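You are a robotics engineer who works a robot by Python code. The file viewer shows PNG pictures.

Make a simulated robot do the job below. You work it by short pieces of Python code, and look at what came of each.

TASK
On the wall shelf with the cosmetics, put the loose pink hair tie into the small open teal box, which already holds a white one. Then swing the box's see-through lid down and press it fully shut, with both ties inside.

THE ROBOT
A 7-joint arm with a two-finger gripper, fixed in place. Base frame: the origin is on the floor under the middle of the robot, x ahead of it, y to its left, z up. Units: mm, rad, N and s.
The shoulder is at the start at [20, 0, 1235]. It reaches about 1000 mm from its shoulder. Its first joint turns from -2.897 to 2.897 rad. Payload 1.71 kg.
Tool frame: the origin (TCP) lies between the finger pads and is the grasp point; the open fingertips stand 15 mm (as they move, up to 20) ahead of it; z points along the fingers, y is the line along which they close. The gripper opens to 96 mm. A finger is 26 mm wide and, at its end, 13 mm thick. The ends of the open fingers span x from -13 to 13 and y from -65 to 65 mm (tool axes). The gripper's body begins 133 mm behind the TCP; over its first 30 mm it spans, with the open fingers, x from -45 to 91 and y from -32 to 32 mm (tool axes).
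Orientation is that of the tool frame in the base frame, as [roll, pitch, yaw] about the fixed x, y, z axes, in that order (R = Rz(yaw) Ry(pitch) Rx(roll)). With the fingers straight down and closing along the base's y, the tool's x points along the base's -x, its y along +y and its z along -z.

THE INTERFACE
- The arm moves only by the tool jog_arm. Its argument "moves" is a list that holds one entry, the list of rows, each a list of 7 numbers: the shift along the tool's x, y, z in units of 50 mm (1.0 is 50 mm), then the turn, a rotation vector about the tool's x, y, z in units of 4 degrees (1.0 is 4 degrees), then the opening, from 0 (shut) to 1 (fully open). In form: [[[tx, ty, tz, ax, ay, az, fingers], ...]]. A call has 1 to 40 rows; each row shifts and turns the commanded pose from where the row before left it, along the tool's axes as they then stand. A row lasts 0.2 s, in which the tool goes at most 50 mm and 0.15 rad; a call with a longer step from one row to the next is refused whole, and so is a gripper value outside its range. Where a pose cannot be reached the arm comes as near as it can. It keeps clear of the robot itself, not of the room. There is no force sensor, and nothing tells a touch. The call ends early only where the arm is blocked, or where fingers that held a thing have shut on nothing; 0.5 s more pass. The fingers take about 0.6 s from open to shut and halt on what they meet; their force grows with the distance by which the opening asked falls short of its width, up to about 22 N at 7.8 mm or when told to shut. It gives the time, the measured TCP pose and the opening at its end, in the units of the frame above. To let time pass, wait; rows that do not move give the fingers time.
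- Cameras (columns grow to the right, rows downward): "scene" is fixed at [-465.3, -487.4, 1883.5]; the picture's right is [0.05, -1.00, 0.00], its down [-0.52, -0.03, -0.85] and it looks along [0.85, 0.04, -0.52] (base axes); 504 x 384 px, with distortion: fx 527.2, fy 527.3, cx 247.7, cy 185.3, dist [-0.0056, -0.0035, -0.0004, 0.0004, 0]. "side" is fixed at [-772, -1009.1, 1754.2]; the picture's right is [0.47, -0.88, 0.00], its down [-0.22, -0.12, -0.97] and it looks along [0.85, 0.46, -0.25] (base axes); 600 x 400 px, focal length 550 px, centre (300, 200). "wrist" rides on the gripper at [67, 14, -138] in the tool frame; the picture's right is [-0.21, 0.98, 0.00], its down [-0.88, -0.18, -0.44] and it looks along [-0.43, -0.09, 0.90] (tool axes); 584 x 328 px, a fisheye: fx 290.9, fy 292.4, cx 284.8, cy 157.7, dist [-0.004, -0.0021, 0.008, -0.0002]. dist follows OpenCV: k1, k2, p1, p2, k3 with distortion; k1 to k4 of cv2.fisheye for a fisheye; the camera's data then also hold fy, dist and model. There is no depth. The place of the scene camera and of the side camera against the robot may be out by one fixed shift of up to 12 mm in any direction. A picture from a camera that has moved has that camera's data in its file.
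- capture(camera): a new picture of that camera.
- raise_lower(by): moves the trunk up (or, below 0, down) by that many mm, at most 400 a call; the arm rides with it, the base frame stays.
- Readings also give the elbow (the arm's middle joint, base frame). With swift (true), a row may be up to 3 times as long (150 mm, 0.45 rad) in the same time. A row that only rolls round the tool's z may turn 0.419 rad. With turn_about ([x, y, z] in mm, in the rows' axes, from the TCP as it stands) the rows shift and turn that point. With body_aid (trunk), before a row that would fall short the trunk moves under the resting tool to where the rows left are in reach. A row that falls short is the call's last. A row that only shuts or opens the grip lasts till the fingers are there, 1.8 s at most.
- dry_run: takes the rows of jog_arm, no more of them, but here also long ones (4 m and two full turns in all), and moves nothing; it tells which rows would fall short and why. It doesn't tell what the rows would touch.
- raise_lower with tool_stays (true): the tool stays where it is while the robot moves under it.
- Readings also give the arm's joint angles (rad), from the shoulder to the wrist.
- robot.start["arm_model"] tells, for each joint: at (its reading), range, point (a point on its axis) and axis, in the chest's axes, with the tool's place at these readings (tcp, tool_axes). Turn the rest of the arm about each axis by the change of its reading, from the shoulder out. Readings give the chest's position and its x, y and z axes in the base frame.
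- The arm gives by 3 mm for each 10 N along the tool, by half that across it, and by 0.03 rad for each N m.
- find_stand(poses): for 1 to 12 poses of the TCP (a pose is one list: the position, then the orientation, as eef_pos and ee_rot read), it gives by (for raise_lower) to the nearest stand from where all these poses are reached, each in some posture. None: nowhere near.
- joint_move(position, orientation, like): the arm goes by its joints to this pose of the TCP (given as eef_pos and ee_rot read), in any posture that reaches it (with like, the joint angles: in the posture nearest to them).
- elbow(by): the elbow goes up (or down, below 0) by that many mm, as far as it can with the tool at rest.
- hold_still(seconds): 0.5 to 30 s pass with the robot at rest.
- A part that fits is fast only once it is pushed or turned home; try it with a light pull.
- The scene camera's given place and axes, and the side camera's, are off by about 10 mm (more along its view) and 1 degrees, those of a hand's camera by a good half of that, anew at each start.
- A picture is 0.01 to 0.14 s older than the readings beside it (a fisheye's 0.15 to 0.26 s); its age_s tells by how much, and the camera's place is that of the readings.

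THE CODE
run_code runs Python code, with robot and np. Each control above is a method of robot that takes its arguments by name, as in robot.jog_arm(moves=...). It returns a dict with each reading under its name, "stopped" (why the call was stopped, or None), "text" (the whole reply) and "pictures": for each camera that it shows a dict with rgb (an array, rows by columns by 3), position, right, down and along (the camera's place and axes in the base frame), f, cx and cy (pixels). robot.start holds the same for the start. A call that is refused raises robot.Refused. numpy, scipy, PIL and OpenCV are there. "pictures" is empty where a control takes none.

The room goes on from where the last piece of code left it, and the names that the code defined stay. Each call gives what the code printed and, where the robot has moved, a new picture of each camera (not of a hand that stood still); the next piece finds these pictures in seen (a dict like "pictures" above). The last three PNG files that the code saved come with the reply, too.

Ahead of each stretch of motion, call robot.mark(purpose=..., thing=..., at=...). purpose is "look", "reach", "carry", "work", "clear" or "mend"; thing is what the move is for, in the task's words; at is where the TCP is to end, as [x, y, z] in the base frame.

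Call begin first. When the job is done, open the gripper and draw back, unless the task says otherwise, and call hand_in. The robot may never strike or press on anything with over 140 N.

Request:
begin()

```text
The code runs in /workdir/runs/start0.
clock: 0.0
eef_pos: [167.7, -316.6, 1526.8]
ee_rot: [-3.14, 0.003, 3.141]
opening: 96.0
joint angles: [1.035, -0.017, -0.171, 1.248, 0.014, 1.901, -1.203]
elbow: [28.9, -31.8, 1639.3]
trunk travel left (down, up): [-314.0, 71.0]
chest position: [19.7, -0.8, 1234.9]
chest axes: [[0.9999, -0.0002, -0.0165], [0.0002, 1.0, 0.0001], [0.0165, -0.0001, 0.9999]]
at 0 s; pictures: scene, wrist, side
```

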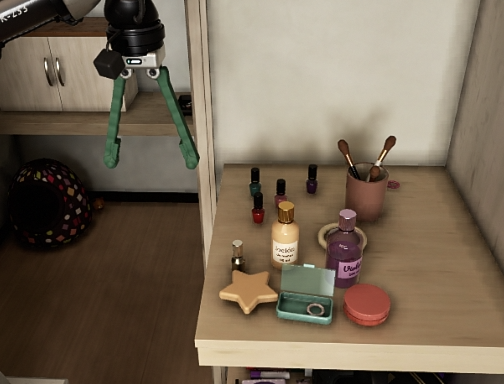

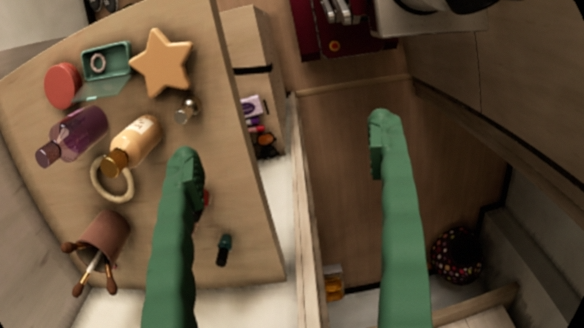

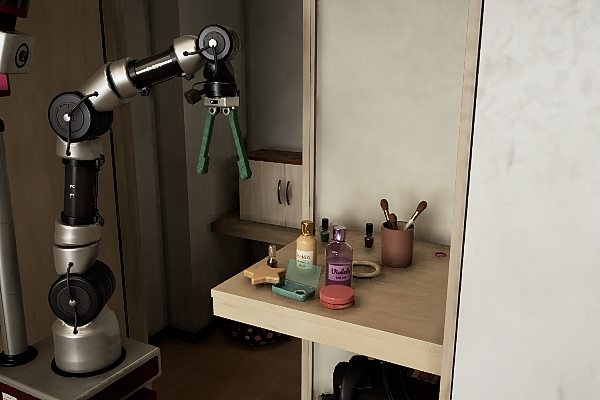

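```python
import cv2
from PIL import Image
print({k:v for k,v in robot.start.items() if k not in('pictures','text')})
P=robot.start['pictures']
for k,p in P.items(): print(k,{a:b for a,b in p.items() if a!='rgb'})
def crop(p,box,s,name):
    im=Image.fromarray(p['rgb'] if isinstance(p,dict) else p).crop(box)
    im=im.resize((im.width*s,im.height*s),Image.BICUBIC); im.save(name)
crop(P['scene'],(200,120,440,360),4,'a.png')
crop(P['side'],(220,180,470,340),5,'b.png')
crop(P['wrist'],(0,0,260,328),4,'c.png')
```

```text
{'stopped': None, 'clock': 0.0, 'eef_pos': [167.7, -316.6, 1526.8], 'ee_rot': [-3.14, 0.003, 3.141], 'opening': 96.0, 'joint angles': [1.035, -0.017, -0.171, 1.248, 0.014, 1.901, -1.203], 'elbow': [28.9, -31.8, 1639.3], 'trunk travel left (down, up)': [-314.0, 71.0], 'chest position': [19.7, -0.8, 1234.9], 'chest axes': [[0.9999, -0.0002, -0.0165], [0.0002, 1.0, 0.0001], [0.0165, -0.0001, 0.9999]], 'arm_model': {'at': [1.03533, -0.01676, -0.17174, 1.24861, 0.01361, 1.90154, -1.20253], 'range': [[-2.86234, 2.86234], [-1.46608, 2.05949], [-2.56563, 2.56563], [0.03491, 2.56563], [-2.86234, 2.86234], [-2.00713, 2.00713], [-3.00197, 3.00197]], 'point': [[2.4, 0.1, -168.9], [-0.4, 0.1, 0.5], [-3.4, 1.8, 121.2], [3.2, -30.1, 403.7], [33.5, -113.4, 476.4], [109.0, -315.7, 553.9], [111.4, -315.8, 484.0]], 'axis': [[0.0165, -0.0001, -0.9999], [0.8599, 0.5102, 0.0141], [-0.025, 0.0145, 0.9996], [0.9344, 0.3557, 0.0182], [0.3291, -0.8818, 0.3377], [0.9325, 0.3599, 0.031], [0.0339, -0.0019, -0.9994]], 'slides': [False, False, False, False, False, False, False], 'tcp': [117.8, -316.2, 297.1], 'tool_axes': [[-0.9994, 0.0002, -0.0339], [0.0002, 1.0, -0.0019], [0.0339, -0.0019, -0.9994]]}}
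scene {'position': array([-465.3, -487.4, 1883.5]), 'right': array([ 0.0486, -0.9988,  0.    ]), 'down': array([-0.5211, -0.0254, -0.8531]), 'along': array([ 0.8521,  0.0415, -0.5217]), 'f': 527.2, 'cx': 247.7, 'cy': 185.3, 'fy': 527.3, 'dist': array([-0.0056, -0.0035, -0.0004,  0.0004,  0.    ]), 'model': 'radial', 'age_s': 0.069}
wrist {'position': array([ 100.6, -301. , 1664.9]), 'right': array([ 0.2065,  0.9785, -0.0013]), 'down': array([ 0.8757, -0.1842,  0.4463]), 'along': array([ 0.4365, -0.0933, -0.8949]), 'f': 290.9, 'cx': 284.8, 'cy': 157.7, 'fy': 292.4, 'dist': array([-0.004 , -0.0021,  0.008 , -0.0002]), 'model': 'fisheye', 'age_s': 0.208}
side {'position': array([ -772. , -1009.1,  1754.2]), 'right': array([ 0.4739, -0.8806,  0.    ]), 'down': array([-0.2185, -0.1176, -0.9687]), 'along': array([ 0.853 ,  0.4591, -0.2481]), 'f': 549.5, 'cx': 300.0, 'cy': 200.0, 'age_s': 0.098}
at 0 s; pictures: a.png, b.png, c.png
```

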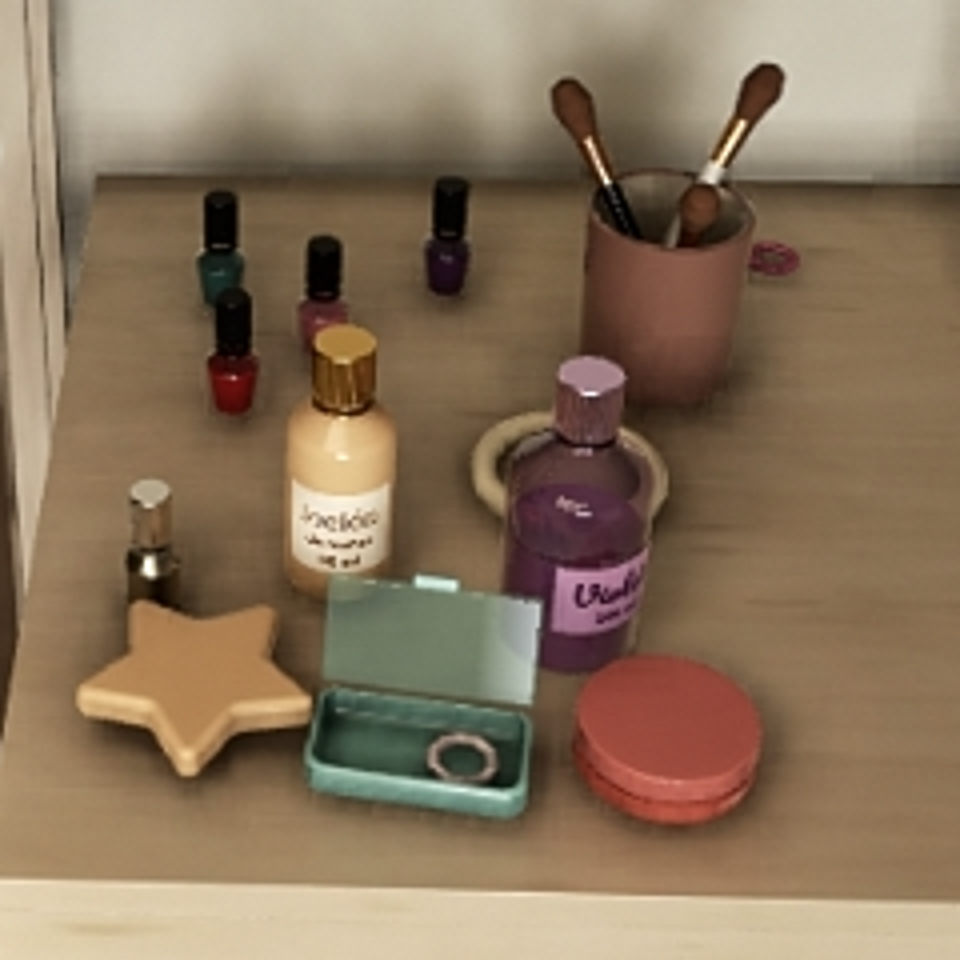

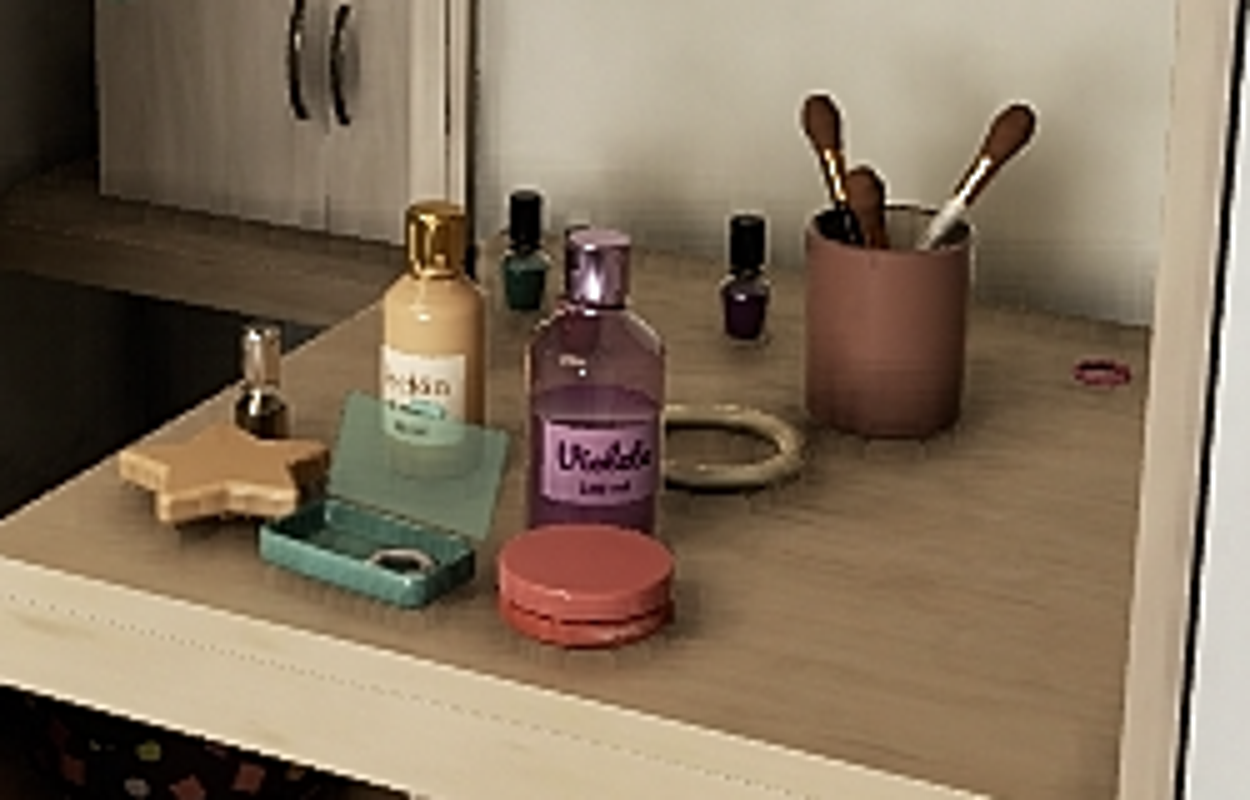

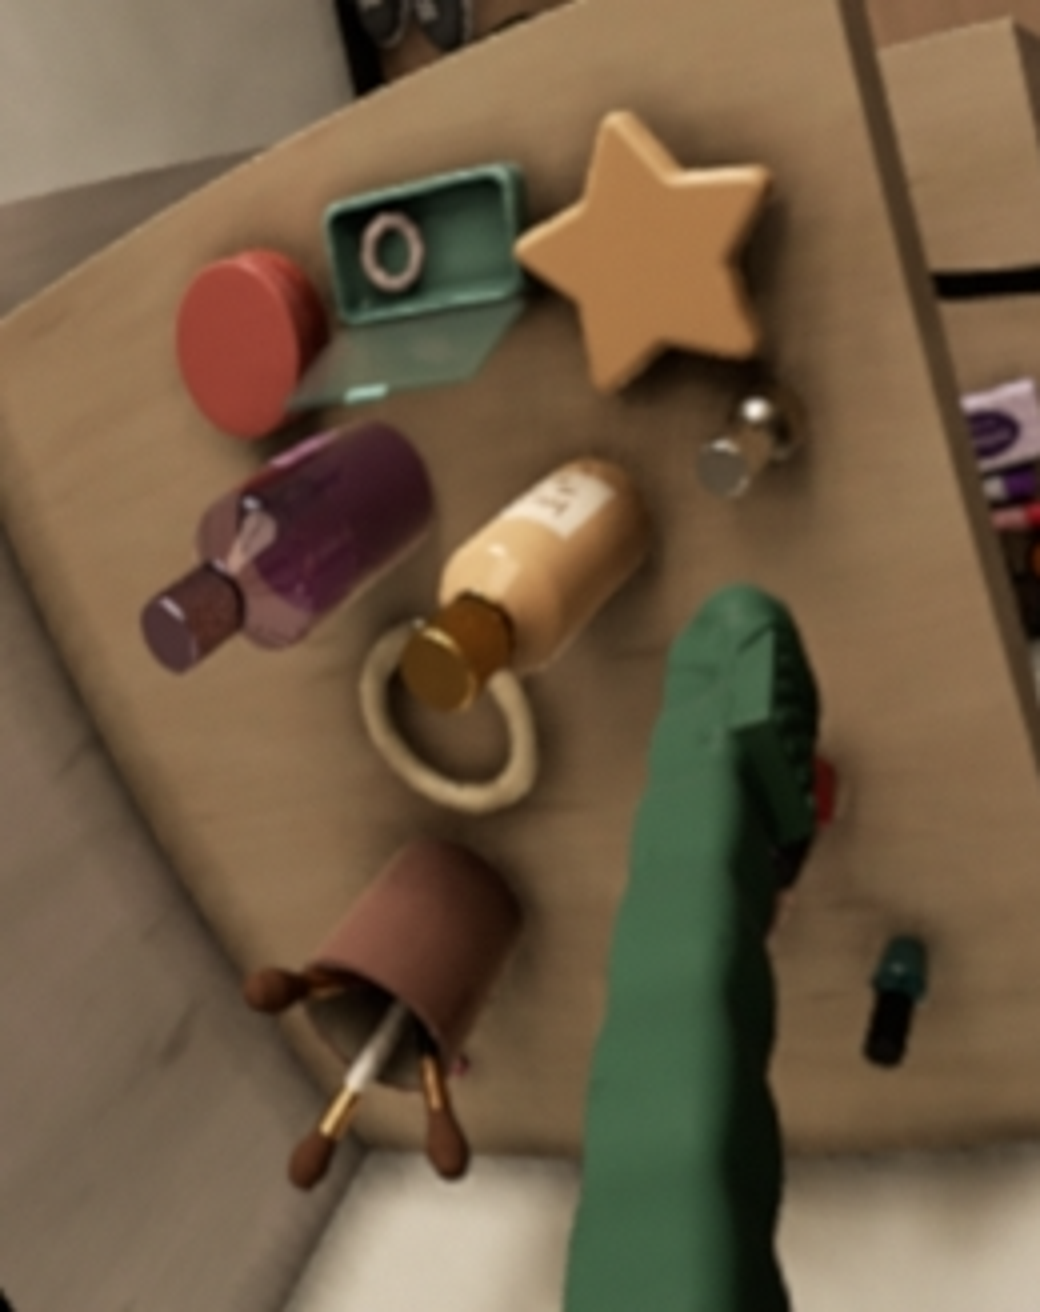

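```python
from scipy.spatial.transform import Rotation as Rot
from scipy.optimize import least_squares
np.set_printoptions(precision=2,suppress=True,linewidth=150)
def camR(p): return np.array([p['right'],p['down'],p['along']],float)
def Kof(p): return np.array([[p['f'],0,p['cx']],[0,p.get('fy',p['f']),p['cy']],[0,0,1.]])
def proj(p,X):
    X=np.atleast_2d(np.array(X,float)); Xc=(X-p['position'])@camR(p).T
    if p.get('model')=='fisheye':
        r=np.hypot(Xc[:,0],Xc[:,1]); th=np.arctan2(r,Xc[:,2]); k=p['dist']
        td=th*(1+k[0]*th**2+k[1]*th**4+k[2]*th**6+k[3]*th**8)
        return np.c_[p['f']*td*Xc[:,0]/r+p['cx'],p['fy']*td*Xc[:,1]/r+p['cy']]
    return cv2.projectPoints(Xc,np.zeros(3),np.zeros(3),Kof(p),np.array(p.get('dist',np.zeros(5)),float))[0][:,0]
def ray(p,uv):
    uv=np.array(uv,float).reshape(1,1,2)
    if p.get('model')=='fisheye': n=cv2.fisheye.undistortPoints(uv,Kof(p),np.array(p['dist'],float))[0,0]
    else: n=cv2.undistortPoints(uv,Kof(p),np.array(p.get('dist',np.zeros(5)),float))[0,0]
    d=camR(p).T@np.r_[n,1]; return d/np.linalg.norm(d)
def tri(obs):
    A=np.zeros((3,3));b=np.zeros(3)
    for p,uv in obs:
        d=ray(p,uv);M=np.eye(3)-np.outer(d,d);A+=M;b+=M@p['position']
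    X=np.linalg.solve(A,b); return X,[np.round(proj(p,X)[0]-uv,1) for p,uv in obs]
def onz(p,uv,z):
    d=ray(p,uv); return p['position']+d*(z-p['position'][2])/d[2]
def un(o,s,uv): return np.array(o)+(np.array(uv)+.5)/s-.5
S=lambda *uv:un((200,120),4,uv); D=lambda *uv:un((220,180),5,uv); W=lambda *uv:un((0,0),4,uv)
pts={'violetcap':(S(591,374),D(598,238),W(170,632)),'goldcap':(S(346,341),D(436,209),W(437,668)),
'lip':(S(150,490),D(260,330),W(722,467)),'compact':(S(670,720),D(587,558),W(238,348)),
'white':(S(462,757),D(400,562),W(392,251)),'tab':(S(437,583),D(425,411),W(366,393)),
'lidL':(S(331,577),D(350,392),W(470,378)),'lidR':(S(542,601),D(511,433),W(283,410)),
'pink':(S(773,258),D(1102,373),None),'greentop':(S(220,197),D(526,194),W(885,1052)),
'brushL':(S(572,103),D(821,120),W(447,1150)),'brushR':(S(762,88),D(1012,128),W(312,1162)),
'brushM':(S(700,205),D(864,190),W(275,990)),
'cuptop':(S(671,208),D(889,229),None),'purpletop':(S(452,183),D(748,218),None),
'starfront':(S(185,757),D(165,500),W(617,118)),'starleft':(S(80,692),D(121,457),W(767,172))}
for k,v in pts.items():
    print(k,*tri([(P[c],uv) for c,uv in zip(('scene','side','wrist'),v) if uv is not None]))
crop(P['scene'],(60,0,240,200),5,'a.png')
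crop(P['side'],(160,10,300,200),5,'b.png')
crop(P['wrist'],(120,80,460,328),3,'c.png')
```

```text
violetcap [ 156.68 -596.43 1446.54] [array([-2.3,  8.2]), array([ 0.6, -3. ]), array([-2. ,  5.5])]
goldcap [ 189.94 -509.21 1436.84] [array([-2.7,  7.2]), array([ 0.8, -2.7]), array([-2.3,  5.4])]
lip [ 172.46 -435.43 1378.3 ] [array([-3. ,  6.6]), array([ 1.2, -2.9]), array([-2.2,  4.2])]
compact [  89.46 -625.07 1345.35] [array([-3.5,  7.9]), array([ 1. , -2.9]), array([-2.5,  4.4])]
white [  81.25 -551.81 1332.34] [array([-3.6,  7.7]), array([ 1.3, -3.2]), array([-2.4,  4.1])]
tab [ 119.95 -542.58 1379.36] [array([-3.2,  7.7]), array([ 1.5, -3.5]), array([-1.8,  3.9])]
lidL [ 126.82 -504.76 1377.03] [array([-3. ,  6.5]), array([ 1.3, -2.8]), array([-2. ,  3.7])]
lidR [ 115.07 -580.75 1377.75] [array([-2.6,  7.2]), array([ 0.9, -3. ]), array([-1.8,  4.2])]
pink [ 444.6  -729.38 1325.9 ] [array([-2.5,  5. ]), array([ 2.6, -4. ])]
greentop [ 386.65 -456.1  1385.5 ] [array([-1.5,  5.8]), array([ 0.8, -2.3]), array([-0.6,  3.6])]
brushL [ 363.25 -612.55 1448.9 ] [array([-1.,  7.]), array([ 0.8, -3.1]), array([-0.1,  3.7])]
brushR [ 371.95 -696.22 1453.28] [array([-1. ,  7.4]), array([ 0.7, -3. ]), array([-0.3,  3.9])]
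brushM [ 291.52 -657.54 1439.97] [array([-1.6,  7.3]), array([ 0.8, -2.9]), array([-0.8,  4.2])]
cuptop [ 346.6  -655.2  1410.28] [array([-2.5,  5.1]), array([ 2.5, -3.9])]
purpletop [ 412.47 -564.44 1384.21] [array([-2.2,  4.4]), array([ 2.2, -3.3])]
starfront [  70.05 -453.14 1341.3 ] [array([-4. ,  6.5]), array([ 1.2, -2.7]), array([-3. ,  4.1])]
starleft [  99.93 -412.72 1341.67] [array([-4.3,  6.5]), array([ 1.3, -2.8]), array([-3.3,  4.3])]
at 0 s; pictures: a.png, b.png, c.png
```

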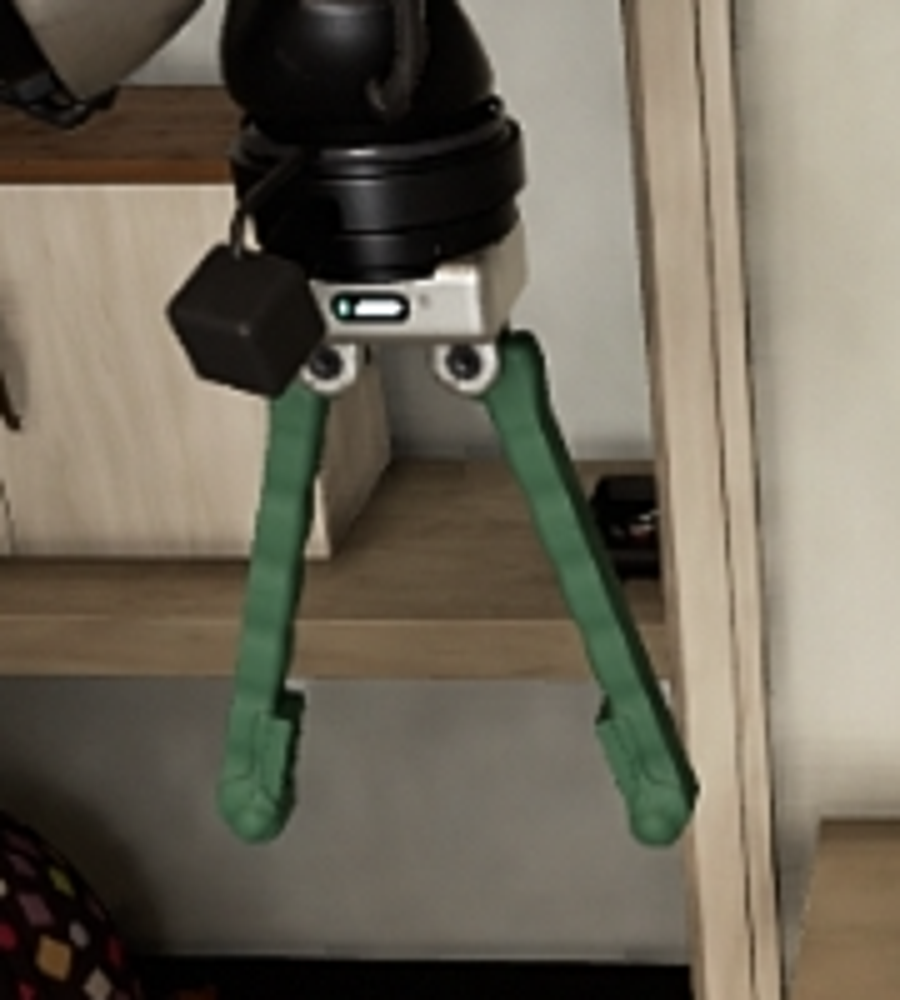

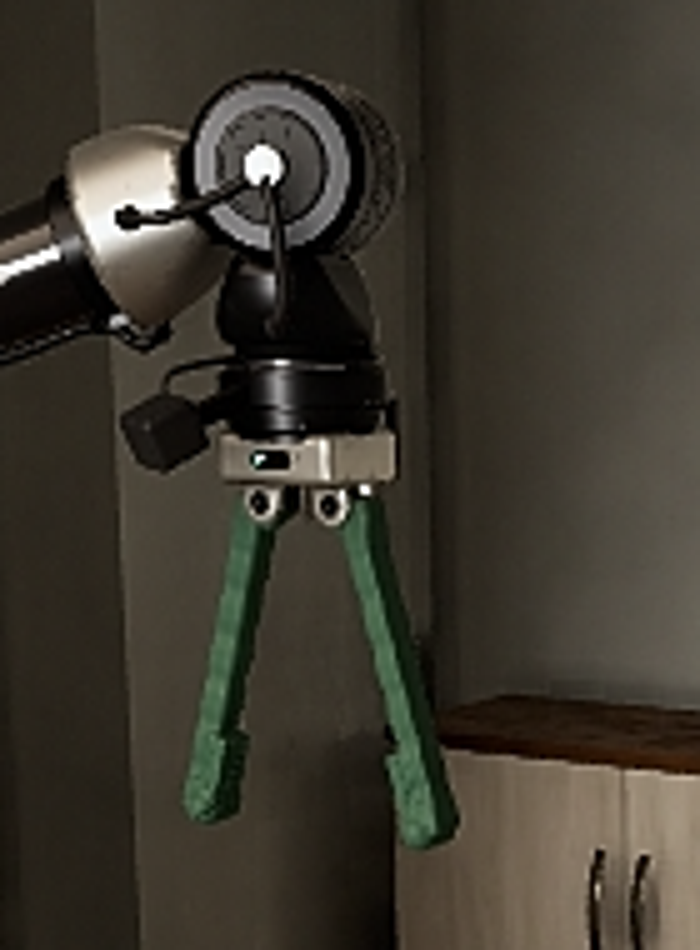

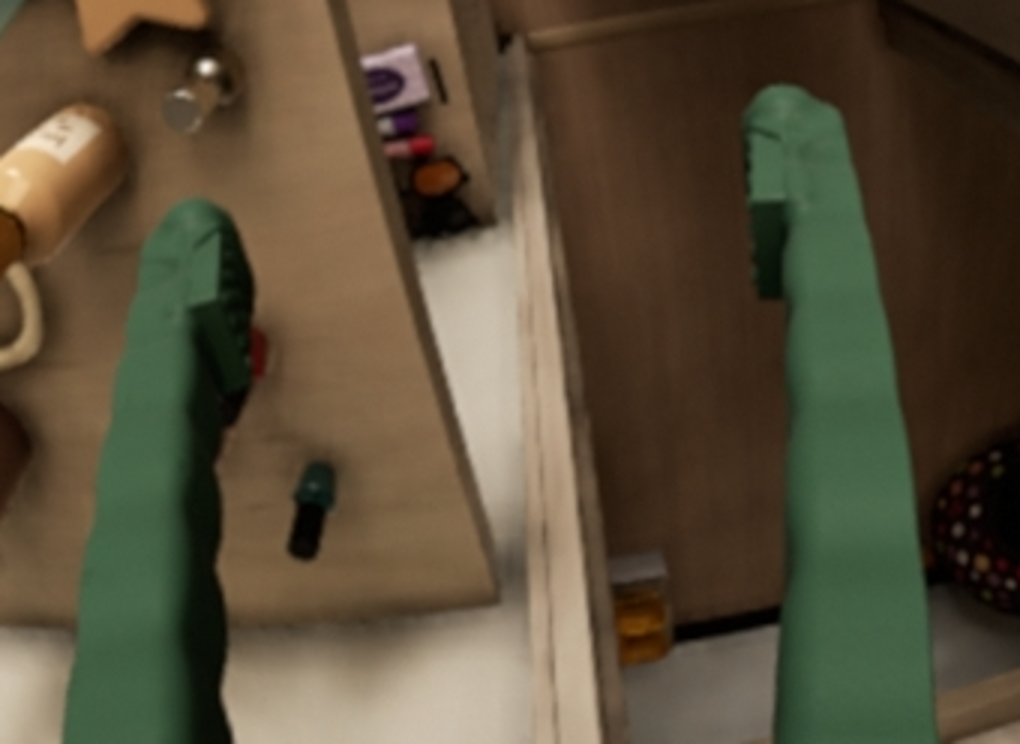

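```python
def RT(r): return Rot.from_euler('xyz',r['ee_rot']).as_matrix(),np.array(r['eef_pos'],float)
R0,t0=RT(robot.start)
# views: name -> (camera, picture, R, t)
views={c:(c,P[c],R0,t0) for c in ('scene','side')}; views['w0']=('wrist',P['wrist'],R0,t0)
obs=[]
for k,v in pts.items():
    for c,uv in zip(('scene','side','w0'),v):
        if uv is not None: obs.append((c,k,uv,0.6))
S2=lambda *uv:un((60,0),5,uv); D2=lambda *uv:un((160,10),5,uv)
# tool points (view,name,sign,uv)
tobs=[('scene','tip',1,S2(256,832)),('scene','tip',-1,S2(660,837)),('side','tip',1,D2(208,820)),('side','tip',-1,D2(430,846)),
('scene','piv',1,S2(325,363)),('scene','piv',-1,S2(464,362)),('side','piv',1,D2(260,503)),('side','piv',-1,D2(331,506))]
tprior={'tip':([3,57,15],[3,2,1]),'piv':([15,17,-125],[8,5,8])}
def adj(vn,cp):
    c,p,R,t=views[vn]; return adjp(c,p,R,cp)
def adjp(c,p,R,cp):
    x=cp[c]; q=dict(p)
    if c=='wrist': dR=Rot.from_rotvec(R@x[3:]).as_matrix(); dt=R@x[:3]
    else: dR=Rot.from_rotvec(x[3:]).as_matrix(); dt=x[:3]
    q['position']=p['position']+dt
    for a in('right','down','along'): q[a]=dR@p[a]
    return q
def BA(extra=None,verbose=True):
    names=sorted({o[1] for o in obs}); tn=sorted(tprior)
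    X0=[tri([(views[o[0]][1],o[2]) for o in obs if o[1]==n])[0] for n in names]
    def unpack(x):
        cp={'scene':x[0:6],'side':x[6:12],'wrist':x[12:18]}
        T={n:x[18+3*i:21+3*i] for i,n in enumerate(tn)}; o=18+3*len(tn)
        return cp,T,{n:x[o+3*i:o+3+3*i] for i,n in enumerate(names)}
    def f(x):
        cp,T,X=unpack(x); V={v:adj(v,cp) for v in views}; r=[]
        for v,n,uv,s in obs: r+=list((proj(V[v],X[n])[0]-uv)/s)
        for v,n,sg,uv in tobs:
            _,_,R,t=views[v]; r+=list((proj(V[v],t+R@(T[n]*[1,sg,1]))[0]-uv)/0.8)
        for n in tn: r+=list((T[n]-tprior[n][0])/np.array(tprior[n][1]))
        for c,(a,b) in {'scene':(9,.012),'side':(9,.012),'wrist':(3.5,.007)}.items(): r+=list(cp[c][:3]/a)+list(cp[c][3:]/b)
        if extra: r+=extra(X)
        return np.array(r)
    x0=np.r_[np.zeros(18),np.ravel([tprior[n][0] for n in tn]),np.ravel(X0)]
    s=least_squares(f,x0,loss='soft_l1',x_scale='jac'); cp,T,X=unpack(s.x)
    sd=np.sqrt(np.diag(np.linalg.inv(s.jac.T@s.jac))); _,_,SX=unpack(sd)
    V={v:adj(v,cp) for v in views}
    if verbose:
        for c in cp: print(c,cp[c][:3],np.degrees(cp[c][3:]))
        print(T,s.cost)
        for n in names: print(n,X[n],SX[n],[round(float(np.linalg.norm(proj(V[o[0]],X[n])[0]-o[2])),1) for o in obs if o[1]==n])
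    return cp,T,X,V
cp,T,X,V=BA(lambda X:[(X['pink'][2]+2-X['white'][2])/1.5,(X['greentop'][2]-X['purpletop'][2])/1,(X['lidL'][2]-X['lidR'][2])/.5])
zs=X['pink'][2]-2
for n,uv in {'FL':(196,341),'BL':(224,164),'BR':(446,166),'FRish':(503,346),'Redge':(503,272)}.items(): print(n,onz(V['scene'],uv,zs))
for n,uv in {'FL':(211,289),'Fr':(443,346),'back':(450,245)}.items(): print(n,onz(V['side'],uv,zs))
crop(P['scene'],(0,0,504,384),2,'a.png');crop(P['side'],(0,0,600,400),2,'b.png')
```

```text
scene [-7.12  4.37 -3.9 ] [ 0.51  0.49 -0.32]
side [ 0.31  0.88 -2.53] [-0.23 -0.35  0.09]
wrist [-1.07 -0.6   0.24] [ 0.2   0.01 -0.15]
{'piv': array([  10.24,   17.7 , -125.21]), 'tip': array([ 3.76, 57.48, 14.91])} 10.063046112685882
brushL [ 360.44 -611.03 1446.25] [4.45 2.55 2.69] [0.2, 0.3, 0.2]
brushM [ 289.29 -656.26 1436.79] [4.07 2.69 2.71] [0.2, 0.2, 0.1]
brushR [ 369.24 -694.74 1450.28] [4.67 3.04 2.9 ] [0.0, 0.2, 0.2]
compact [  86.98 -624.4  1341.53] [3.48 2.53 2.99] [0.2, 0.5, 0.4]
cuptop [ 333.24 -653.96 1408.89] [5.34 2.78 3.13] [0.2, 0.2]
goldcap [ 188.03 -508.   1433.34] [3.27 1.8  2.26] [0.5, 0.0, 0.3]
greentop [ 383.64 -454.78 1382.91] [4.76 1.99 2.77] [0.2, 0.2, 0.1]
lidL [ 124.82 -503.89 1373.73] [3.26 1.86 2.52] [0.8, 0.3, 0.7]
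lidR [ 113.07 -579.97 1373.83] [3.32 2.28 2.54] [0.6, 0.2, 0.6]
lip [ 170.79 -434.36 1374.6 ] [3.24 1.61 2.45] [0.2, 0.5, 0.1]
pink [ 427.59 -727.45 1326.2 ] [6.47 3.47 3.18] [0.1, 0.1]
purpletop [ 398.93 -563.86 1382.97] [5.6  2.5  2.84] [0.0, 0.1]
starfront [  67.65 -452.12 1337.02] [3.08 1.8  2.61] [0.2, 0.3, 0.1]
starleft [  97.82 -411.38 1337.33] [3.11 1.75 2.58] [0.6, 0.1, 0.5]
tab [ 118.06 -541.84 1376.06] [3.26 2.06 2.63] [0.1, 1.0, 0.4]
violetcap [ 154.6  -595.31 1443.14] [3.32 2.23 2.41] [0.6, 0.2, 0.4]
white [  78.91 -551.   1328.49] [3.29 2.17 2.83] [0.1, 0.1, 0.1]
FL [  18.   -386.62 1324.2 ]
BL [ 502.95 -385.22 1324.2 ]
BR [ 506.84 -853.19 1324.2 ]
FRish [  23.31 -796.86 1324.2 ]
Redge [ 172.72 -850.63 1324.2 ]
FL [  16.27 -390.3  1324.2 ]
Fr [  14.82 -839.05 1324.2 ]
back [ 509.67 -730.64 1324.2 ]
at 0 s; pictures: a.png, b.png
```

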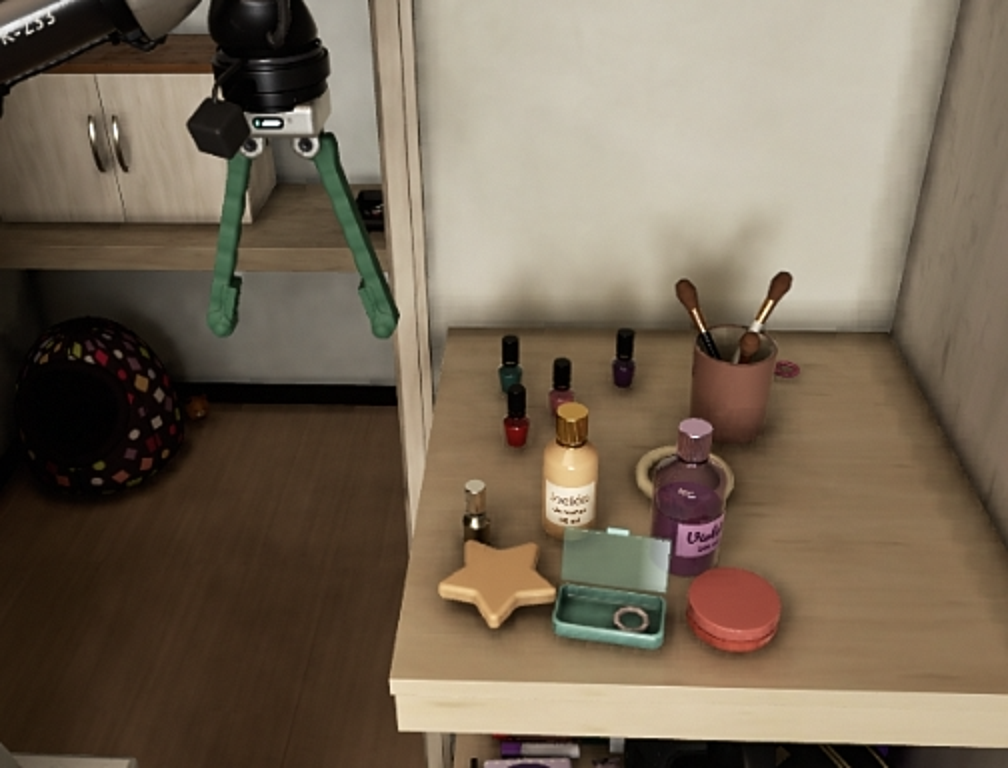

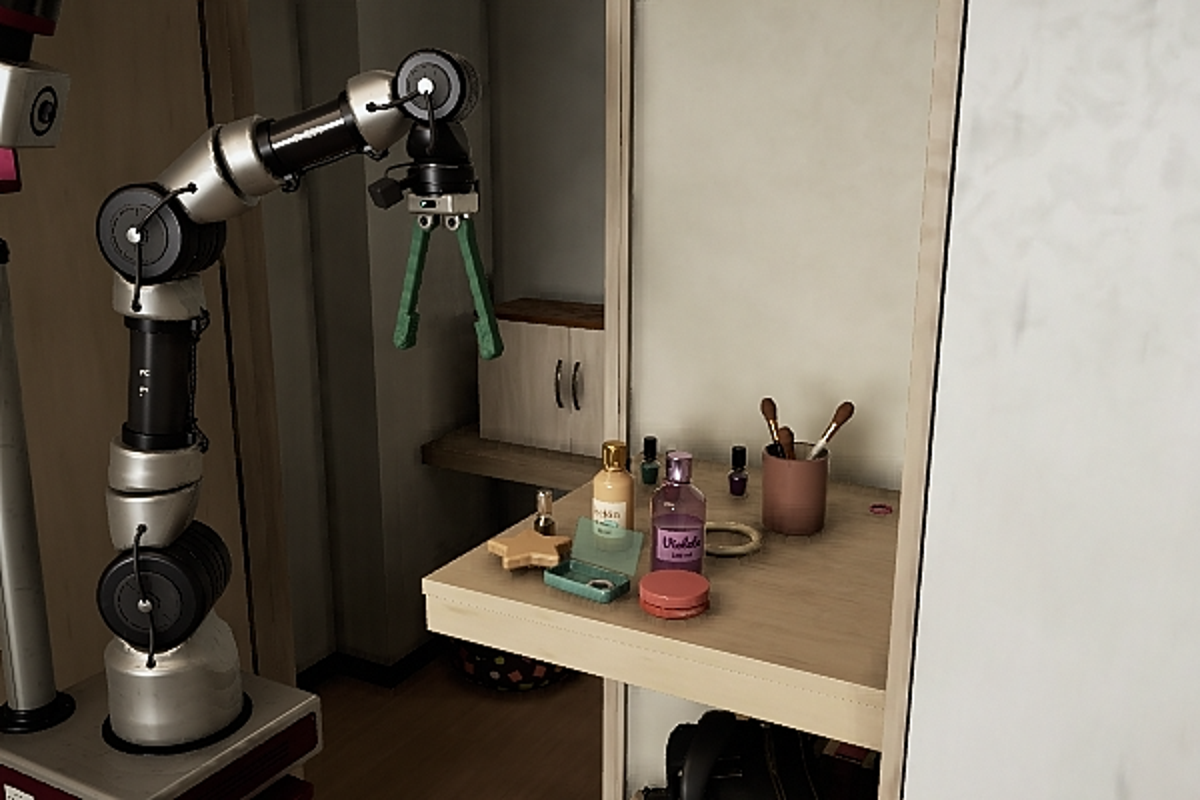

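```python
AM=robot.start['arm_model']
def FK(q,r):
    C=np.array(r['chest axes']).T; c=np.array(r['chest position'])
    R=np.eye(3);t=np.zeros(3);out=[]
    for i in range(7):
        p=np.array(AM['point'][i]);a=np.array(AM['axis'][i]);a/=np.linalg.norm(a)
        out.append((C@(R@p+t)+c,C@R@a))
        Ri=Rot.from_rotvec(a*(q[i]-AM['at'][i])).as_matrix()
        t=R@(p-Ri@p)+t;R=R@Ri
    return C@(R@np.array(AM['tcp'])+t)+c, C@R@np.array(AM['tool_axes']).T,out
print(FK(robot.start['joint angles'],robot.start)[:2])
def Rl(az,lean):
    # az: azimuth (deg) to which tool x points / fingers lean
    a,l=np.radians([az,lean]);h=np.array([np.cos(a),np.sin(a),0]);u=np.array([0,0,1.])
    z=h*np.sin(l)-u*np.cos(l);x=h*np.cos(l)+u*np.sin(l);return np.c_[x,np.cross(z,x),z]
def eul(R): return list(Rot.from_matrix(R).as_euler('xyz'))
def rows_from(poses,R,t):
    rows=[]
    for p,Rn,o in poses:
        rows.append([float(v) for v in np.r_[R.T@(np.array(p)-t)/50,np.degrees(Rot.from_matrix(R.T@Rn).as_rotvec())/4,np.clip(o/96,0,1)]]);R,t=Rn,np.array(p,float)
    return rows
def bez(cps,Ra,Rb,oa,ob,n,ease=True):
    from math import comb
    cps=np.array(cps,float);m=len(cps)-1;rv=Rot.from_matrix(Ra.T@Rb).as_rotvec();out=[]
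    for i in range(1,n+1):
        s=i/n
        if ease: s=0.4*s+0.6*(3*s*s-2*s**3)
        p=sum(comb(m,k)*s**k*(1-s)**(m-k)*cps[k] for k in range(m+1))
        out.append((p,Ra@Rot.from_rotvec(rv*s).as_matrix(),oa+(ob-oa)*s))
    return out
for az in(-90,-85,-80):
  for l in(35,40,45,50):
    r=robot.find_stand(poses=[[428,-727,1341]+eul(Rl(az,l))]);print(az,l,r['text'][:200])
# door frame
for uv in [(186,0),(199,0),(206,0),(197,200),(213,170),(212,290)]:
    d=ray(V['scene'],uv);print(uv,V['scene']['position']+d*(500-V['scene']['position'][0])/d[0])
ps=bez([t0,[330,-450,1540],[405,-590,1500]],R0,Rl(-86,45),96,50,18)
print(robot.dry_run(moves=[rows_from(ps,R0,t0)])['text'])
crop(P['scene'],(375,170,415,200),20,'a.png');crop(P['side'],(420,240,460,270),20,'b.png')
```

```text
(array([ 142.79, -317.02, 1530.27]), array([[-1.  , -0.  ,  0.02],
       [-0.  ,  1.  , -0.  ],
       [-0.02, -0.  , -1.  ]]))
-90 35 by: None
-90 40 by: None
-90 45 by: None
-90 50 by: None
-85 35 by: None
-85 40 by: None
-85 45 by: None
-85 50 by: None
-80 35 by: None
-80 40 by: None
-80 45 by: None
-80 50 by: 0.0
(186, 0) [ 500.   -328.24 1663.08]
(199, 0) [ 500.   -351.68 1663.07]
(206, 0) [ 500.   -364.29 1663.07]
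(197, 200) [ 500.   -322.17 1232.88]
(213, 170) [ 500.   -361.36 1310.73]
(212, 290) [ 500.   -343.48  964.22]
every row is in reach
at 0 s; pictures: scene, wrist, side, a.png, b.png
```

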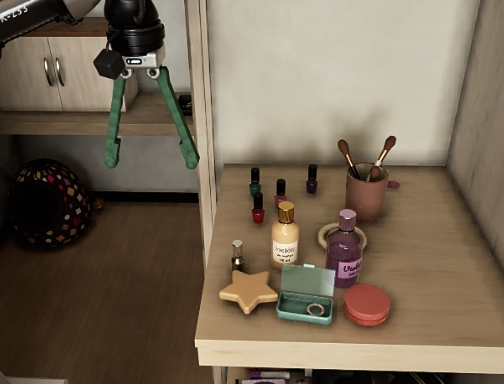

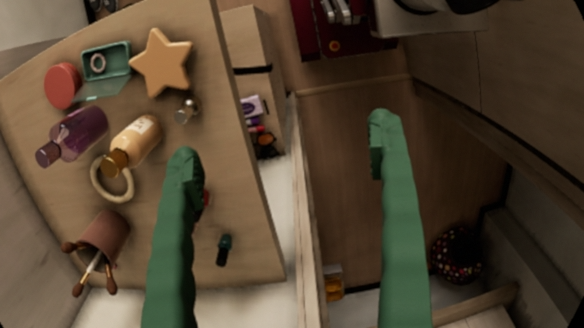

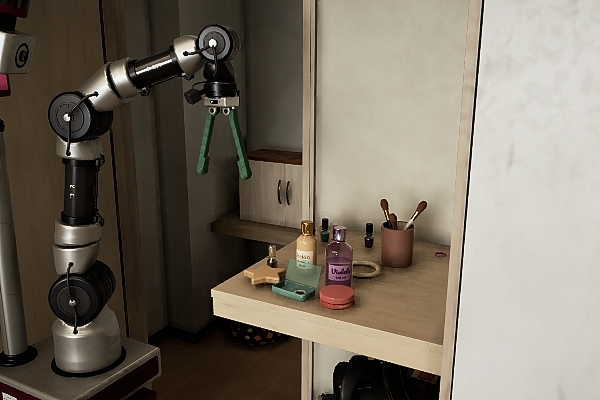

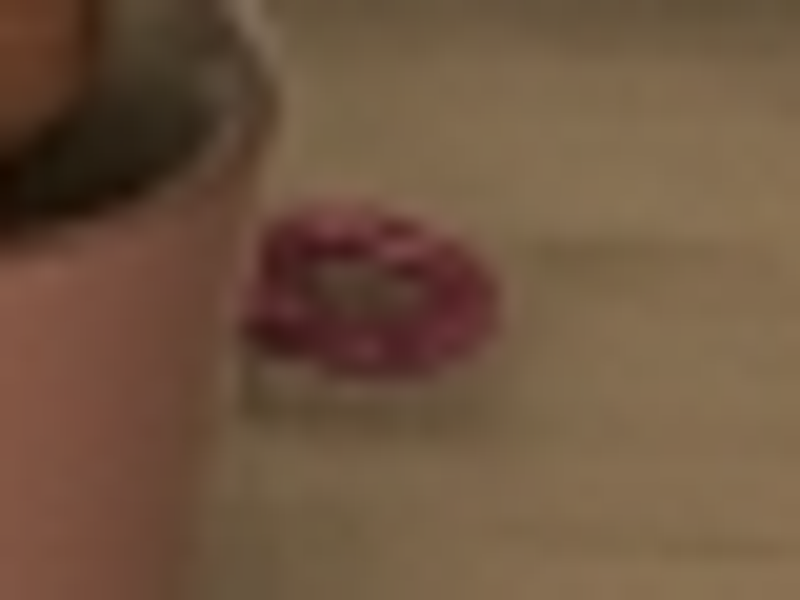

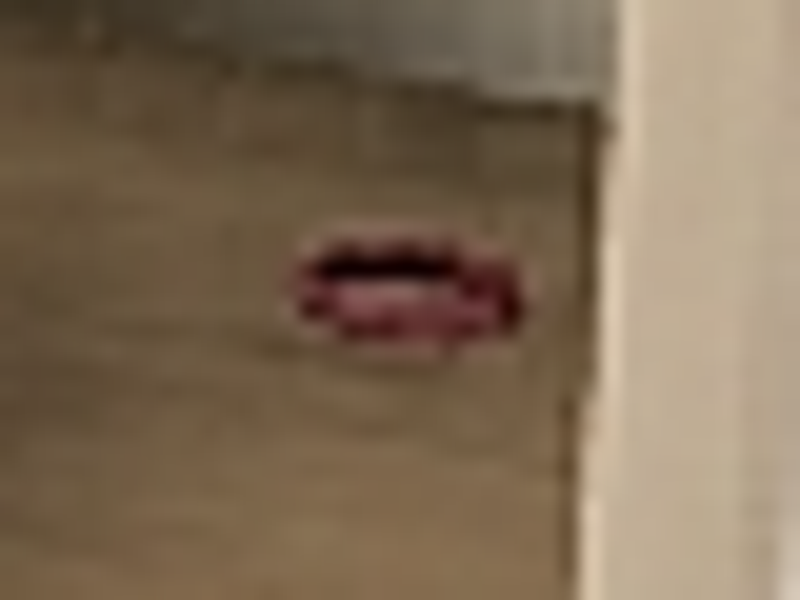

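```python
for az,l in[(-90,45),(-90,50),(-90,55),(-85,45),(-85,50),(-80,45),(-60,35),(-60,40),(-60,45),(-20,50),(-20,60)]:
    Rg=Rl(az,l);g=np.array([428,-727,1341.])
    ps=[(g-Rg[:,2]*150+[0,0,40],Rg,50),(g,Rg,50)]
    print(az,l,robot.dry_run(moves=[rows_from(ps,R0,t0)])['text'])
im=cv2.resize(P['side']['rgb'][:, :300].copy(),None,fx=3,fy=3,interpolation=cv2.INTER_CUBIC)
tt,RR,J=FK(robot.start['joint angles'],robot.start)
for p,a in J:
    u=(proj(V['side'],[p-a*55,p,p+a*55])*3+1).astype(int)
    cv2.line(im,tuple(u[0]),tuple(u[2]),(255,0,0),1);cv2.circle(im,tuple(u[1]),3,(0,255,255),-1)
for p,c in((tt,(255,0,0)),(t0,(0,255,0))):
    cv2.circle(im,tuple((proj(V['side'],p)[0]*3+1).astype(int)),3,c,-1)
Image.fromarray(im).save('a.png')
```

```text
-90 45 every row is in reach
-90 50 every row is in reach
-90 55 every row is in reach
-85 45 every row is in reach
-85 50 every row is in reach
-80 45 every row is in reach
-60 35 would fall short: row 1, 2 (row 1: the arm is stretched; short by 51.0 mm and 0.262 rad; the last pose is in reach with the trunk moved by 50.0 mm; with body_aid the robot looks for a place from which the rows are in reach)
-60 40 every row is in reach
-60 45 every row is in reach
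-20 50 would fall short: row 1, 2 (row 1: joint 7 at its end (1 is at the shoulder); short by 56.0 mm and 0.384 rad; the last pose is in reach with the trunk moved by 50.0 mm; with body_aid the robot looks for a place from which the rows are in reach)
-20 60 would fall short: row 1, 2 (row 1: joint 7 at its end (1 is at the shoulder); short by 42.0 mm and 0.314 rad; another posture of the arm reaches the last pose; with body_aid the robot looks for a place from which the rows are in reach)
at 0 s; pictures: scene, wrist, side, a.png
```

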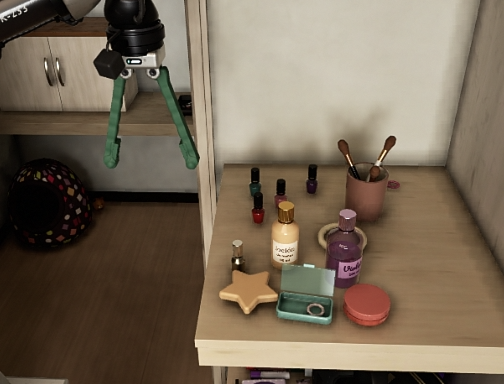

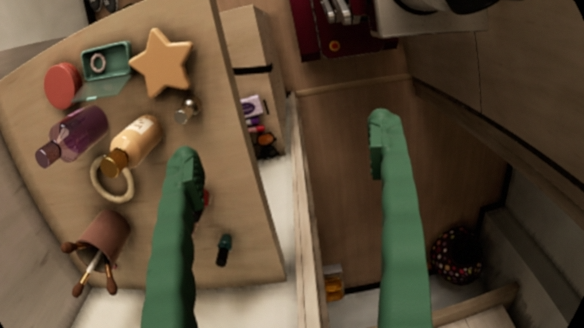

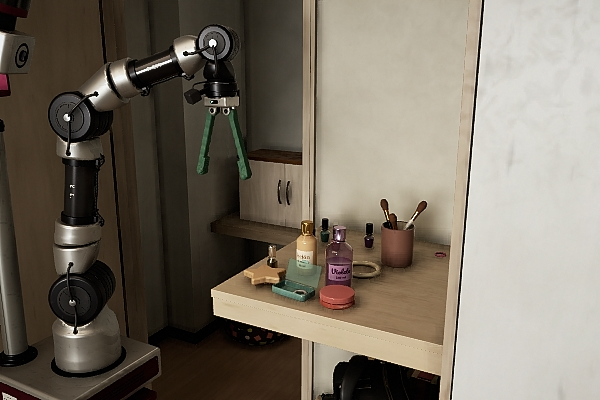

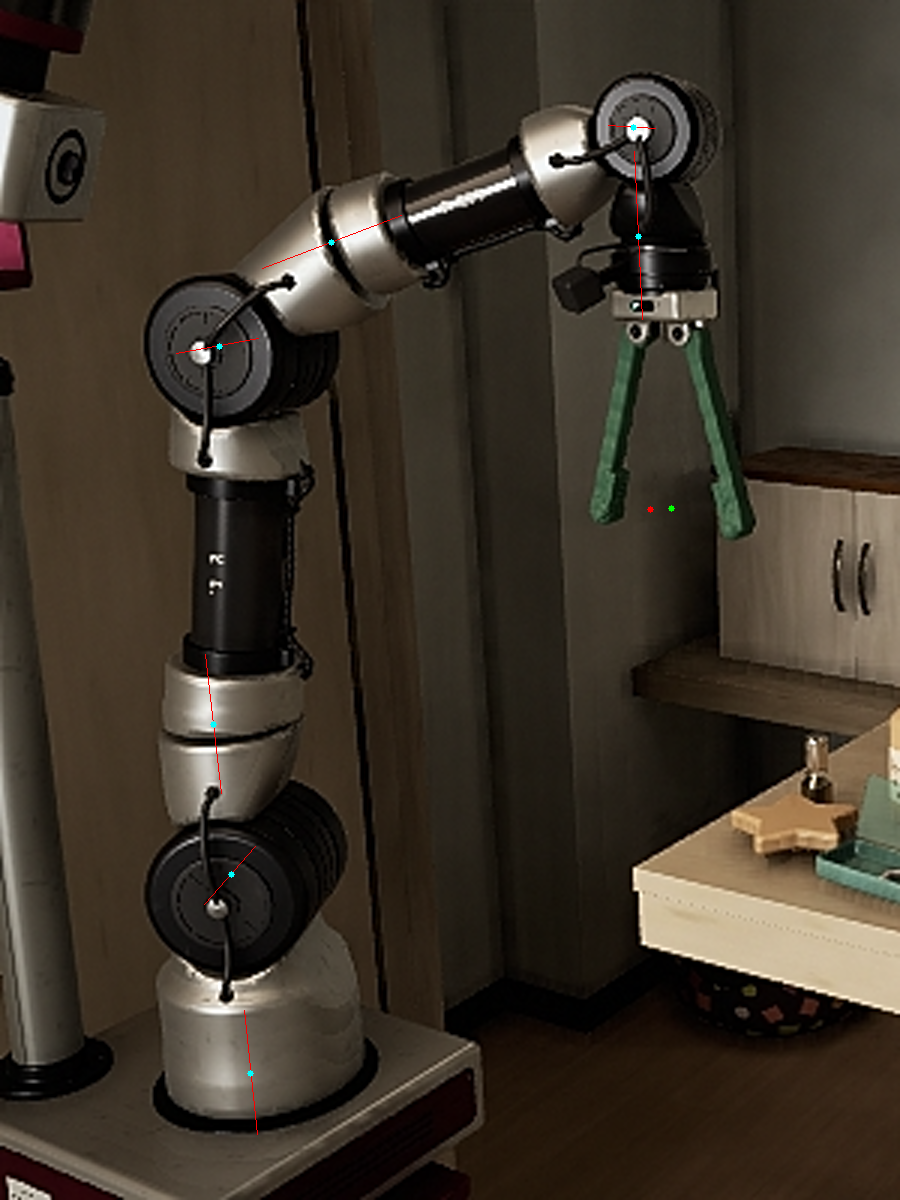

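```python
robot.mark(purpose="reach",thing="pink hair tie",at=[412,-610,1500])
r=robot.raise_lower(by=62);print(r['text'])
R,t=RT(r)
ps=bez([t,[370,-440,1570],[412,-610,1500]],R,Rl(-87,43),96,48,16)
rows=rows_from(ps,R,t);print(np.abs(rows).max(0))
d=robot.dry_run(moves=[rows]);print(d['text'])
if 'every row' in d['text']:
    r=robot.jog_arm(moves=[rows]);print(r['text'])
```

```text
clock: 1.3
eef_pos: [168.5, -313.3, 1587.9]
ee_rot: [-3.14, 0.001, 3.141]
opening: 96.0
joint angles: [1.077, -0.023, -0.129, 1.26, 0.012, 1.897, -1.201]
elbow: [29.6, -27.4, 1702.5]
trunk travel left (down, up): [-376.0, 9.0]
chest position: [20.9, -0.4, 1298.3]
chest axes: [[0.9999, -0.0002, -0.0165], [0.0002, 1.0, 0.0002], [0.0165, -0.0002, 0.9999]]
[0.37 0.6  0.36 0.7  0.67 1.79 0.98]
every row is in reach
clock: 5.7
eef_pos: [409.3, -612.3, 1501.2]
ee_rot: [3.138, -0.752, -1.513]
opening: 48.3
joint angles: [0.963, 0.508, 0.138, 0.986, -0.562, 1.066, -2.358]
elbow: [153.6, -186.5, 1628.8]
joints allow a turn about the tool's z of: [5.76, -0.698]
trunk travel left (down, up): [-376.0, 9.0]
chest position: [21.1, -1.0, 1297.2]
chest axes: [[0.9999, -0.0001, -0.0165], [0.0001, 1.0, 0.0002], [0.0165, -0.0002, 0.9999]]
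at 6 s; pictures: scene, wrist, side
```

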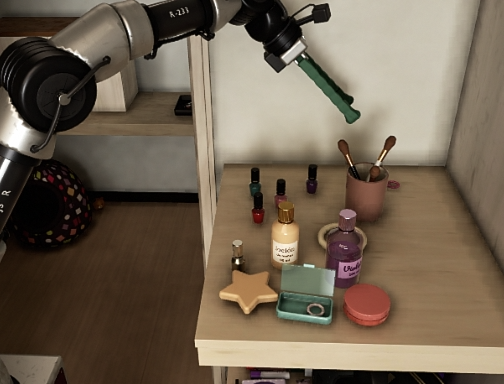

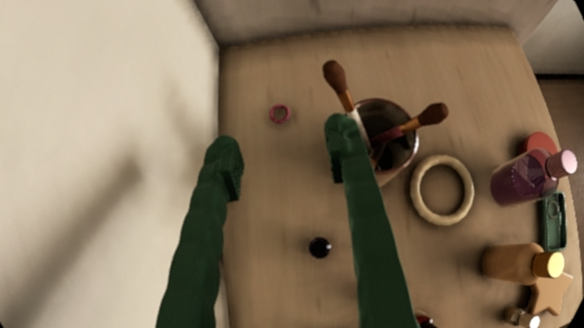

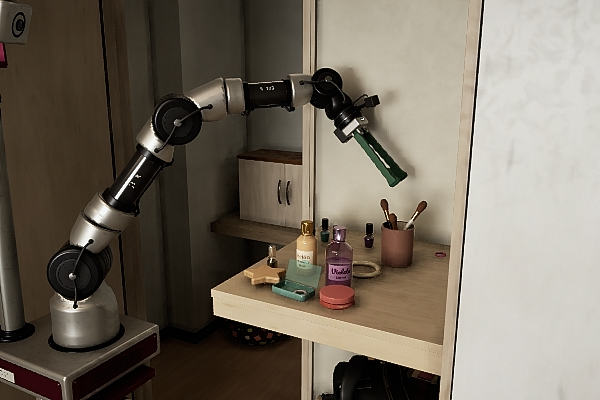

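```python
def cap(c,n=6):
    rs=[robot.capture(camera=c) for _ in range(n)]
    p=dict(rs[-1]['pictures'][c]);p['rgb']=np.mean([x['pictures'][c]['rgb'] for x in rs],0).round().astype(np.uint8);return p
def addviews(i,r,cams=('wrist','scene','side')):
    R,t=RT(r)
    for c in cams: views[{'wrist':'w','scene':'s','side':'d'}[c]+str(i)]=(c,cap(c),R,t)
r1=r;addviews(1,r)
crop(views['w1'][1],(190,20,490,280),4,'a.png')
crop(views['w1'][1],(404,100,584,328),5,'b.png')
crop(views['s1'][1],(240,0,410,160),6,'c.png')
```

```text
at 6 s; pictures: a.png, b.png, c.png
```

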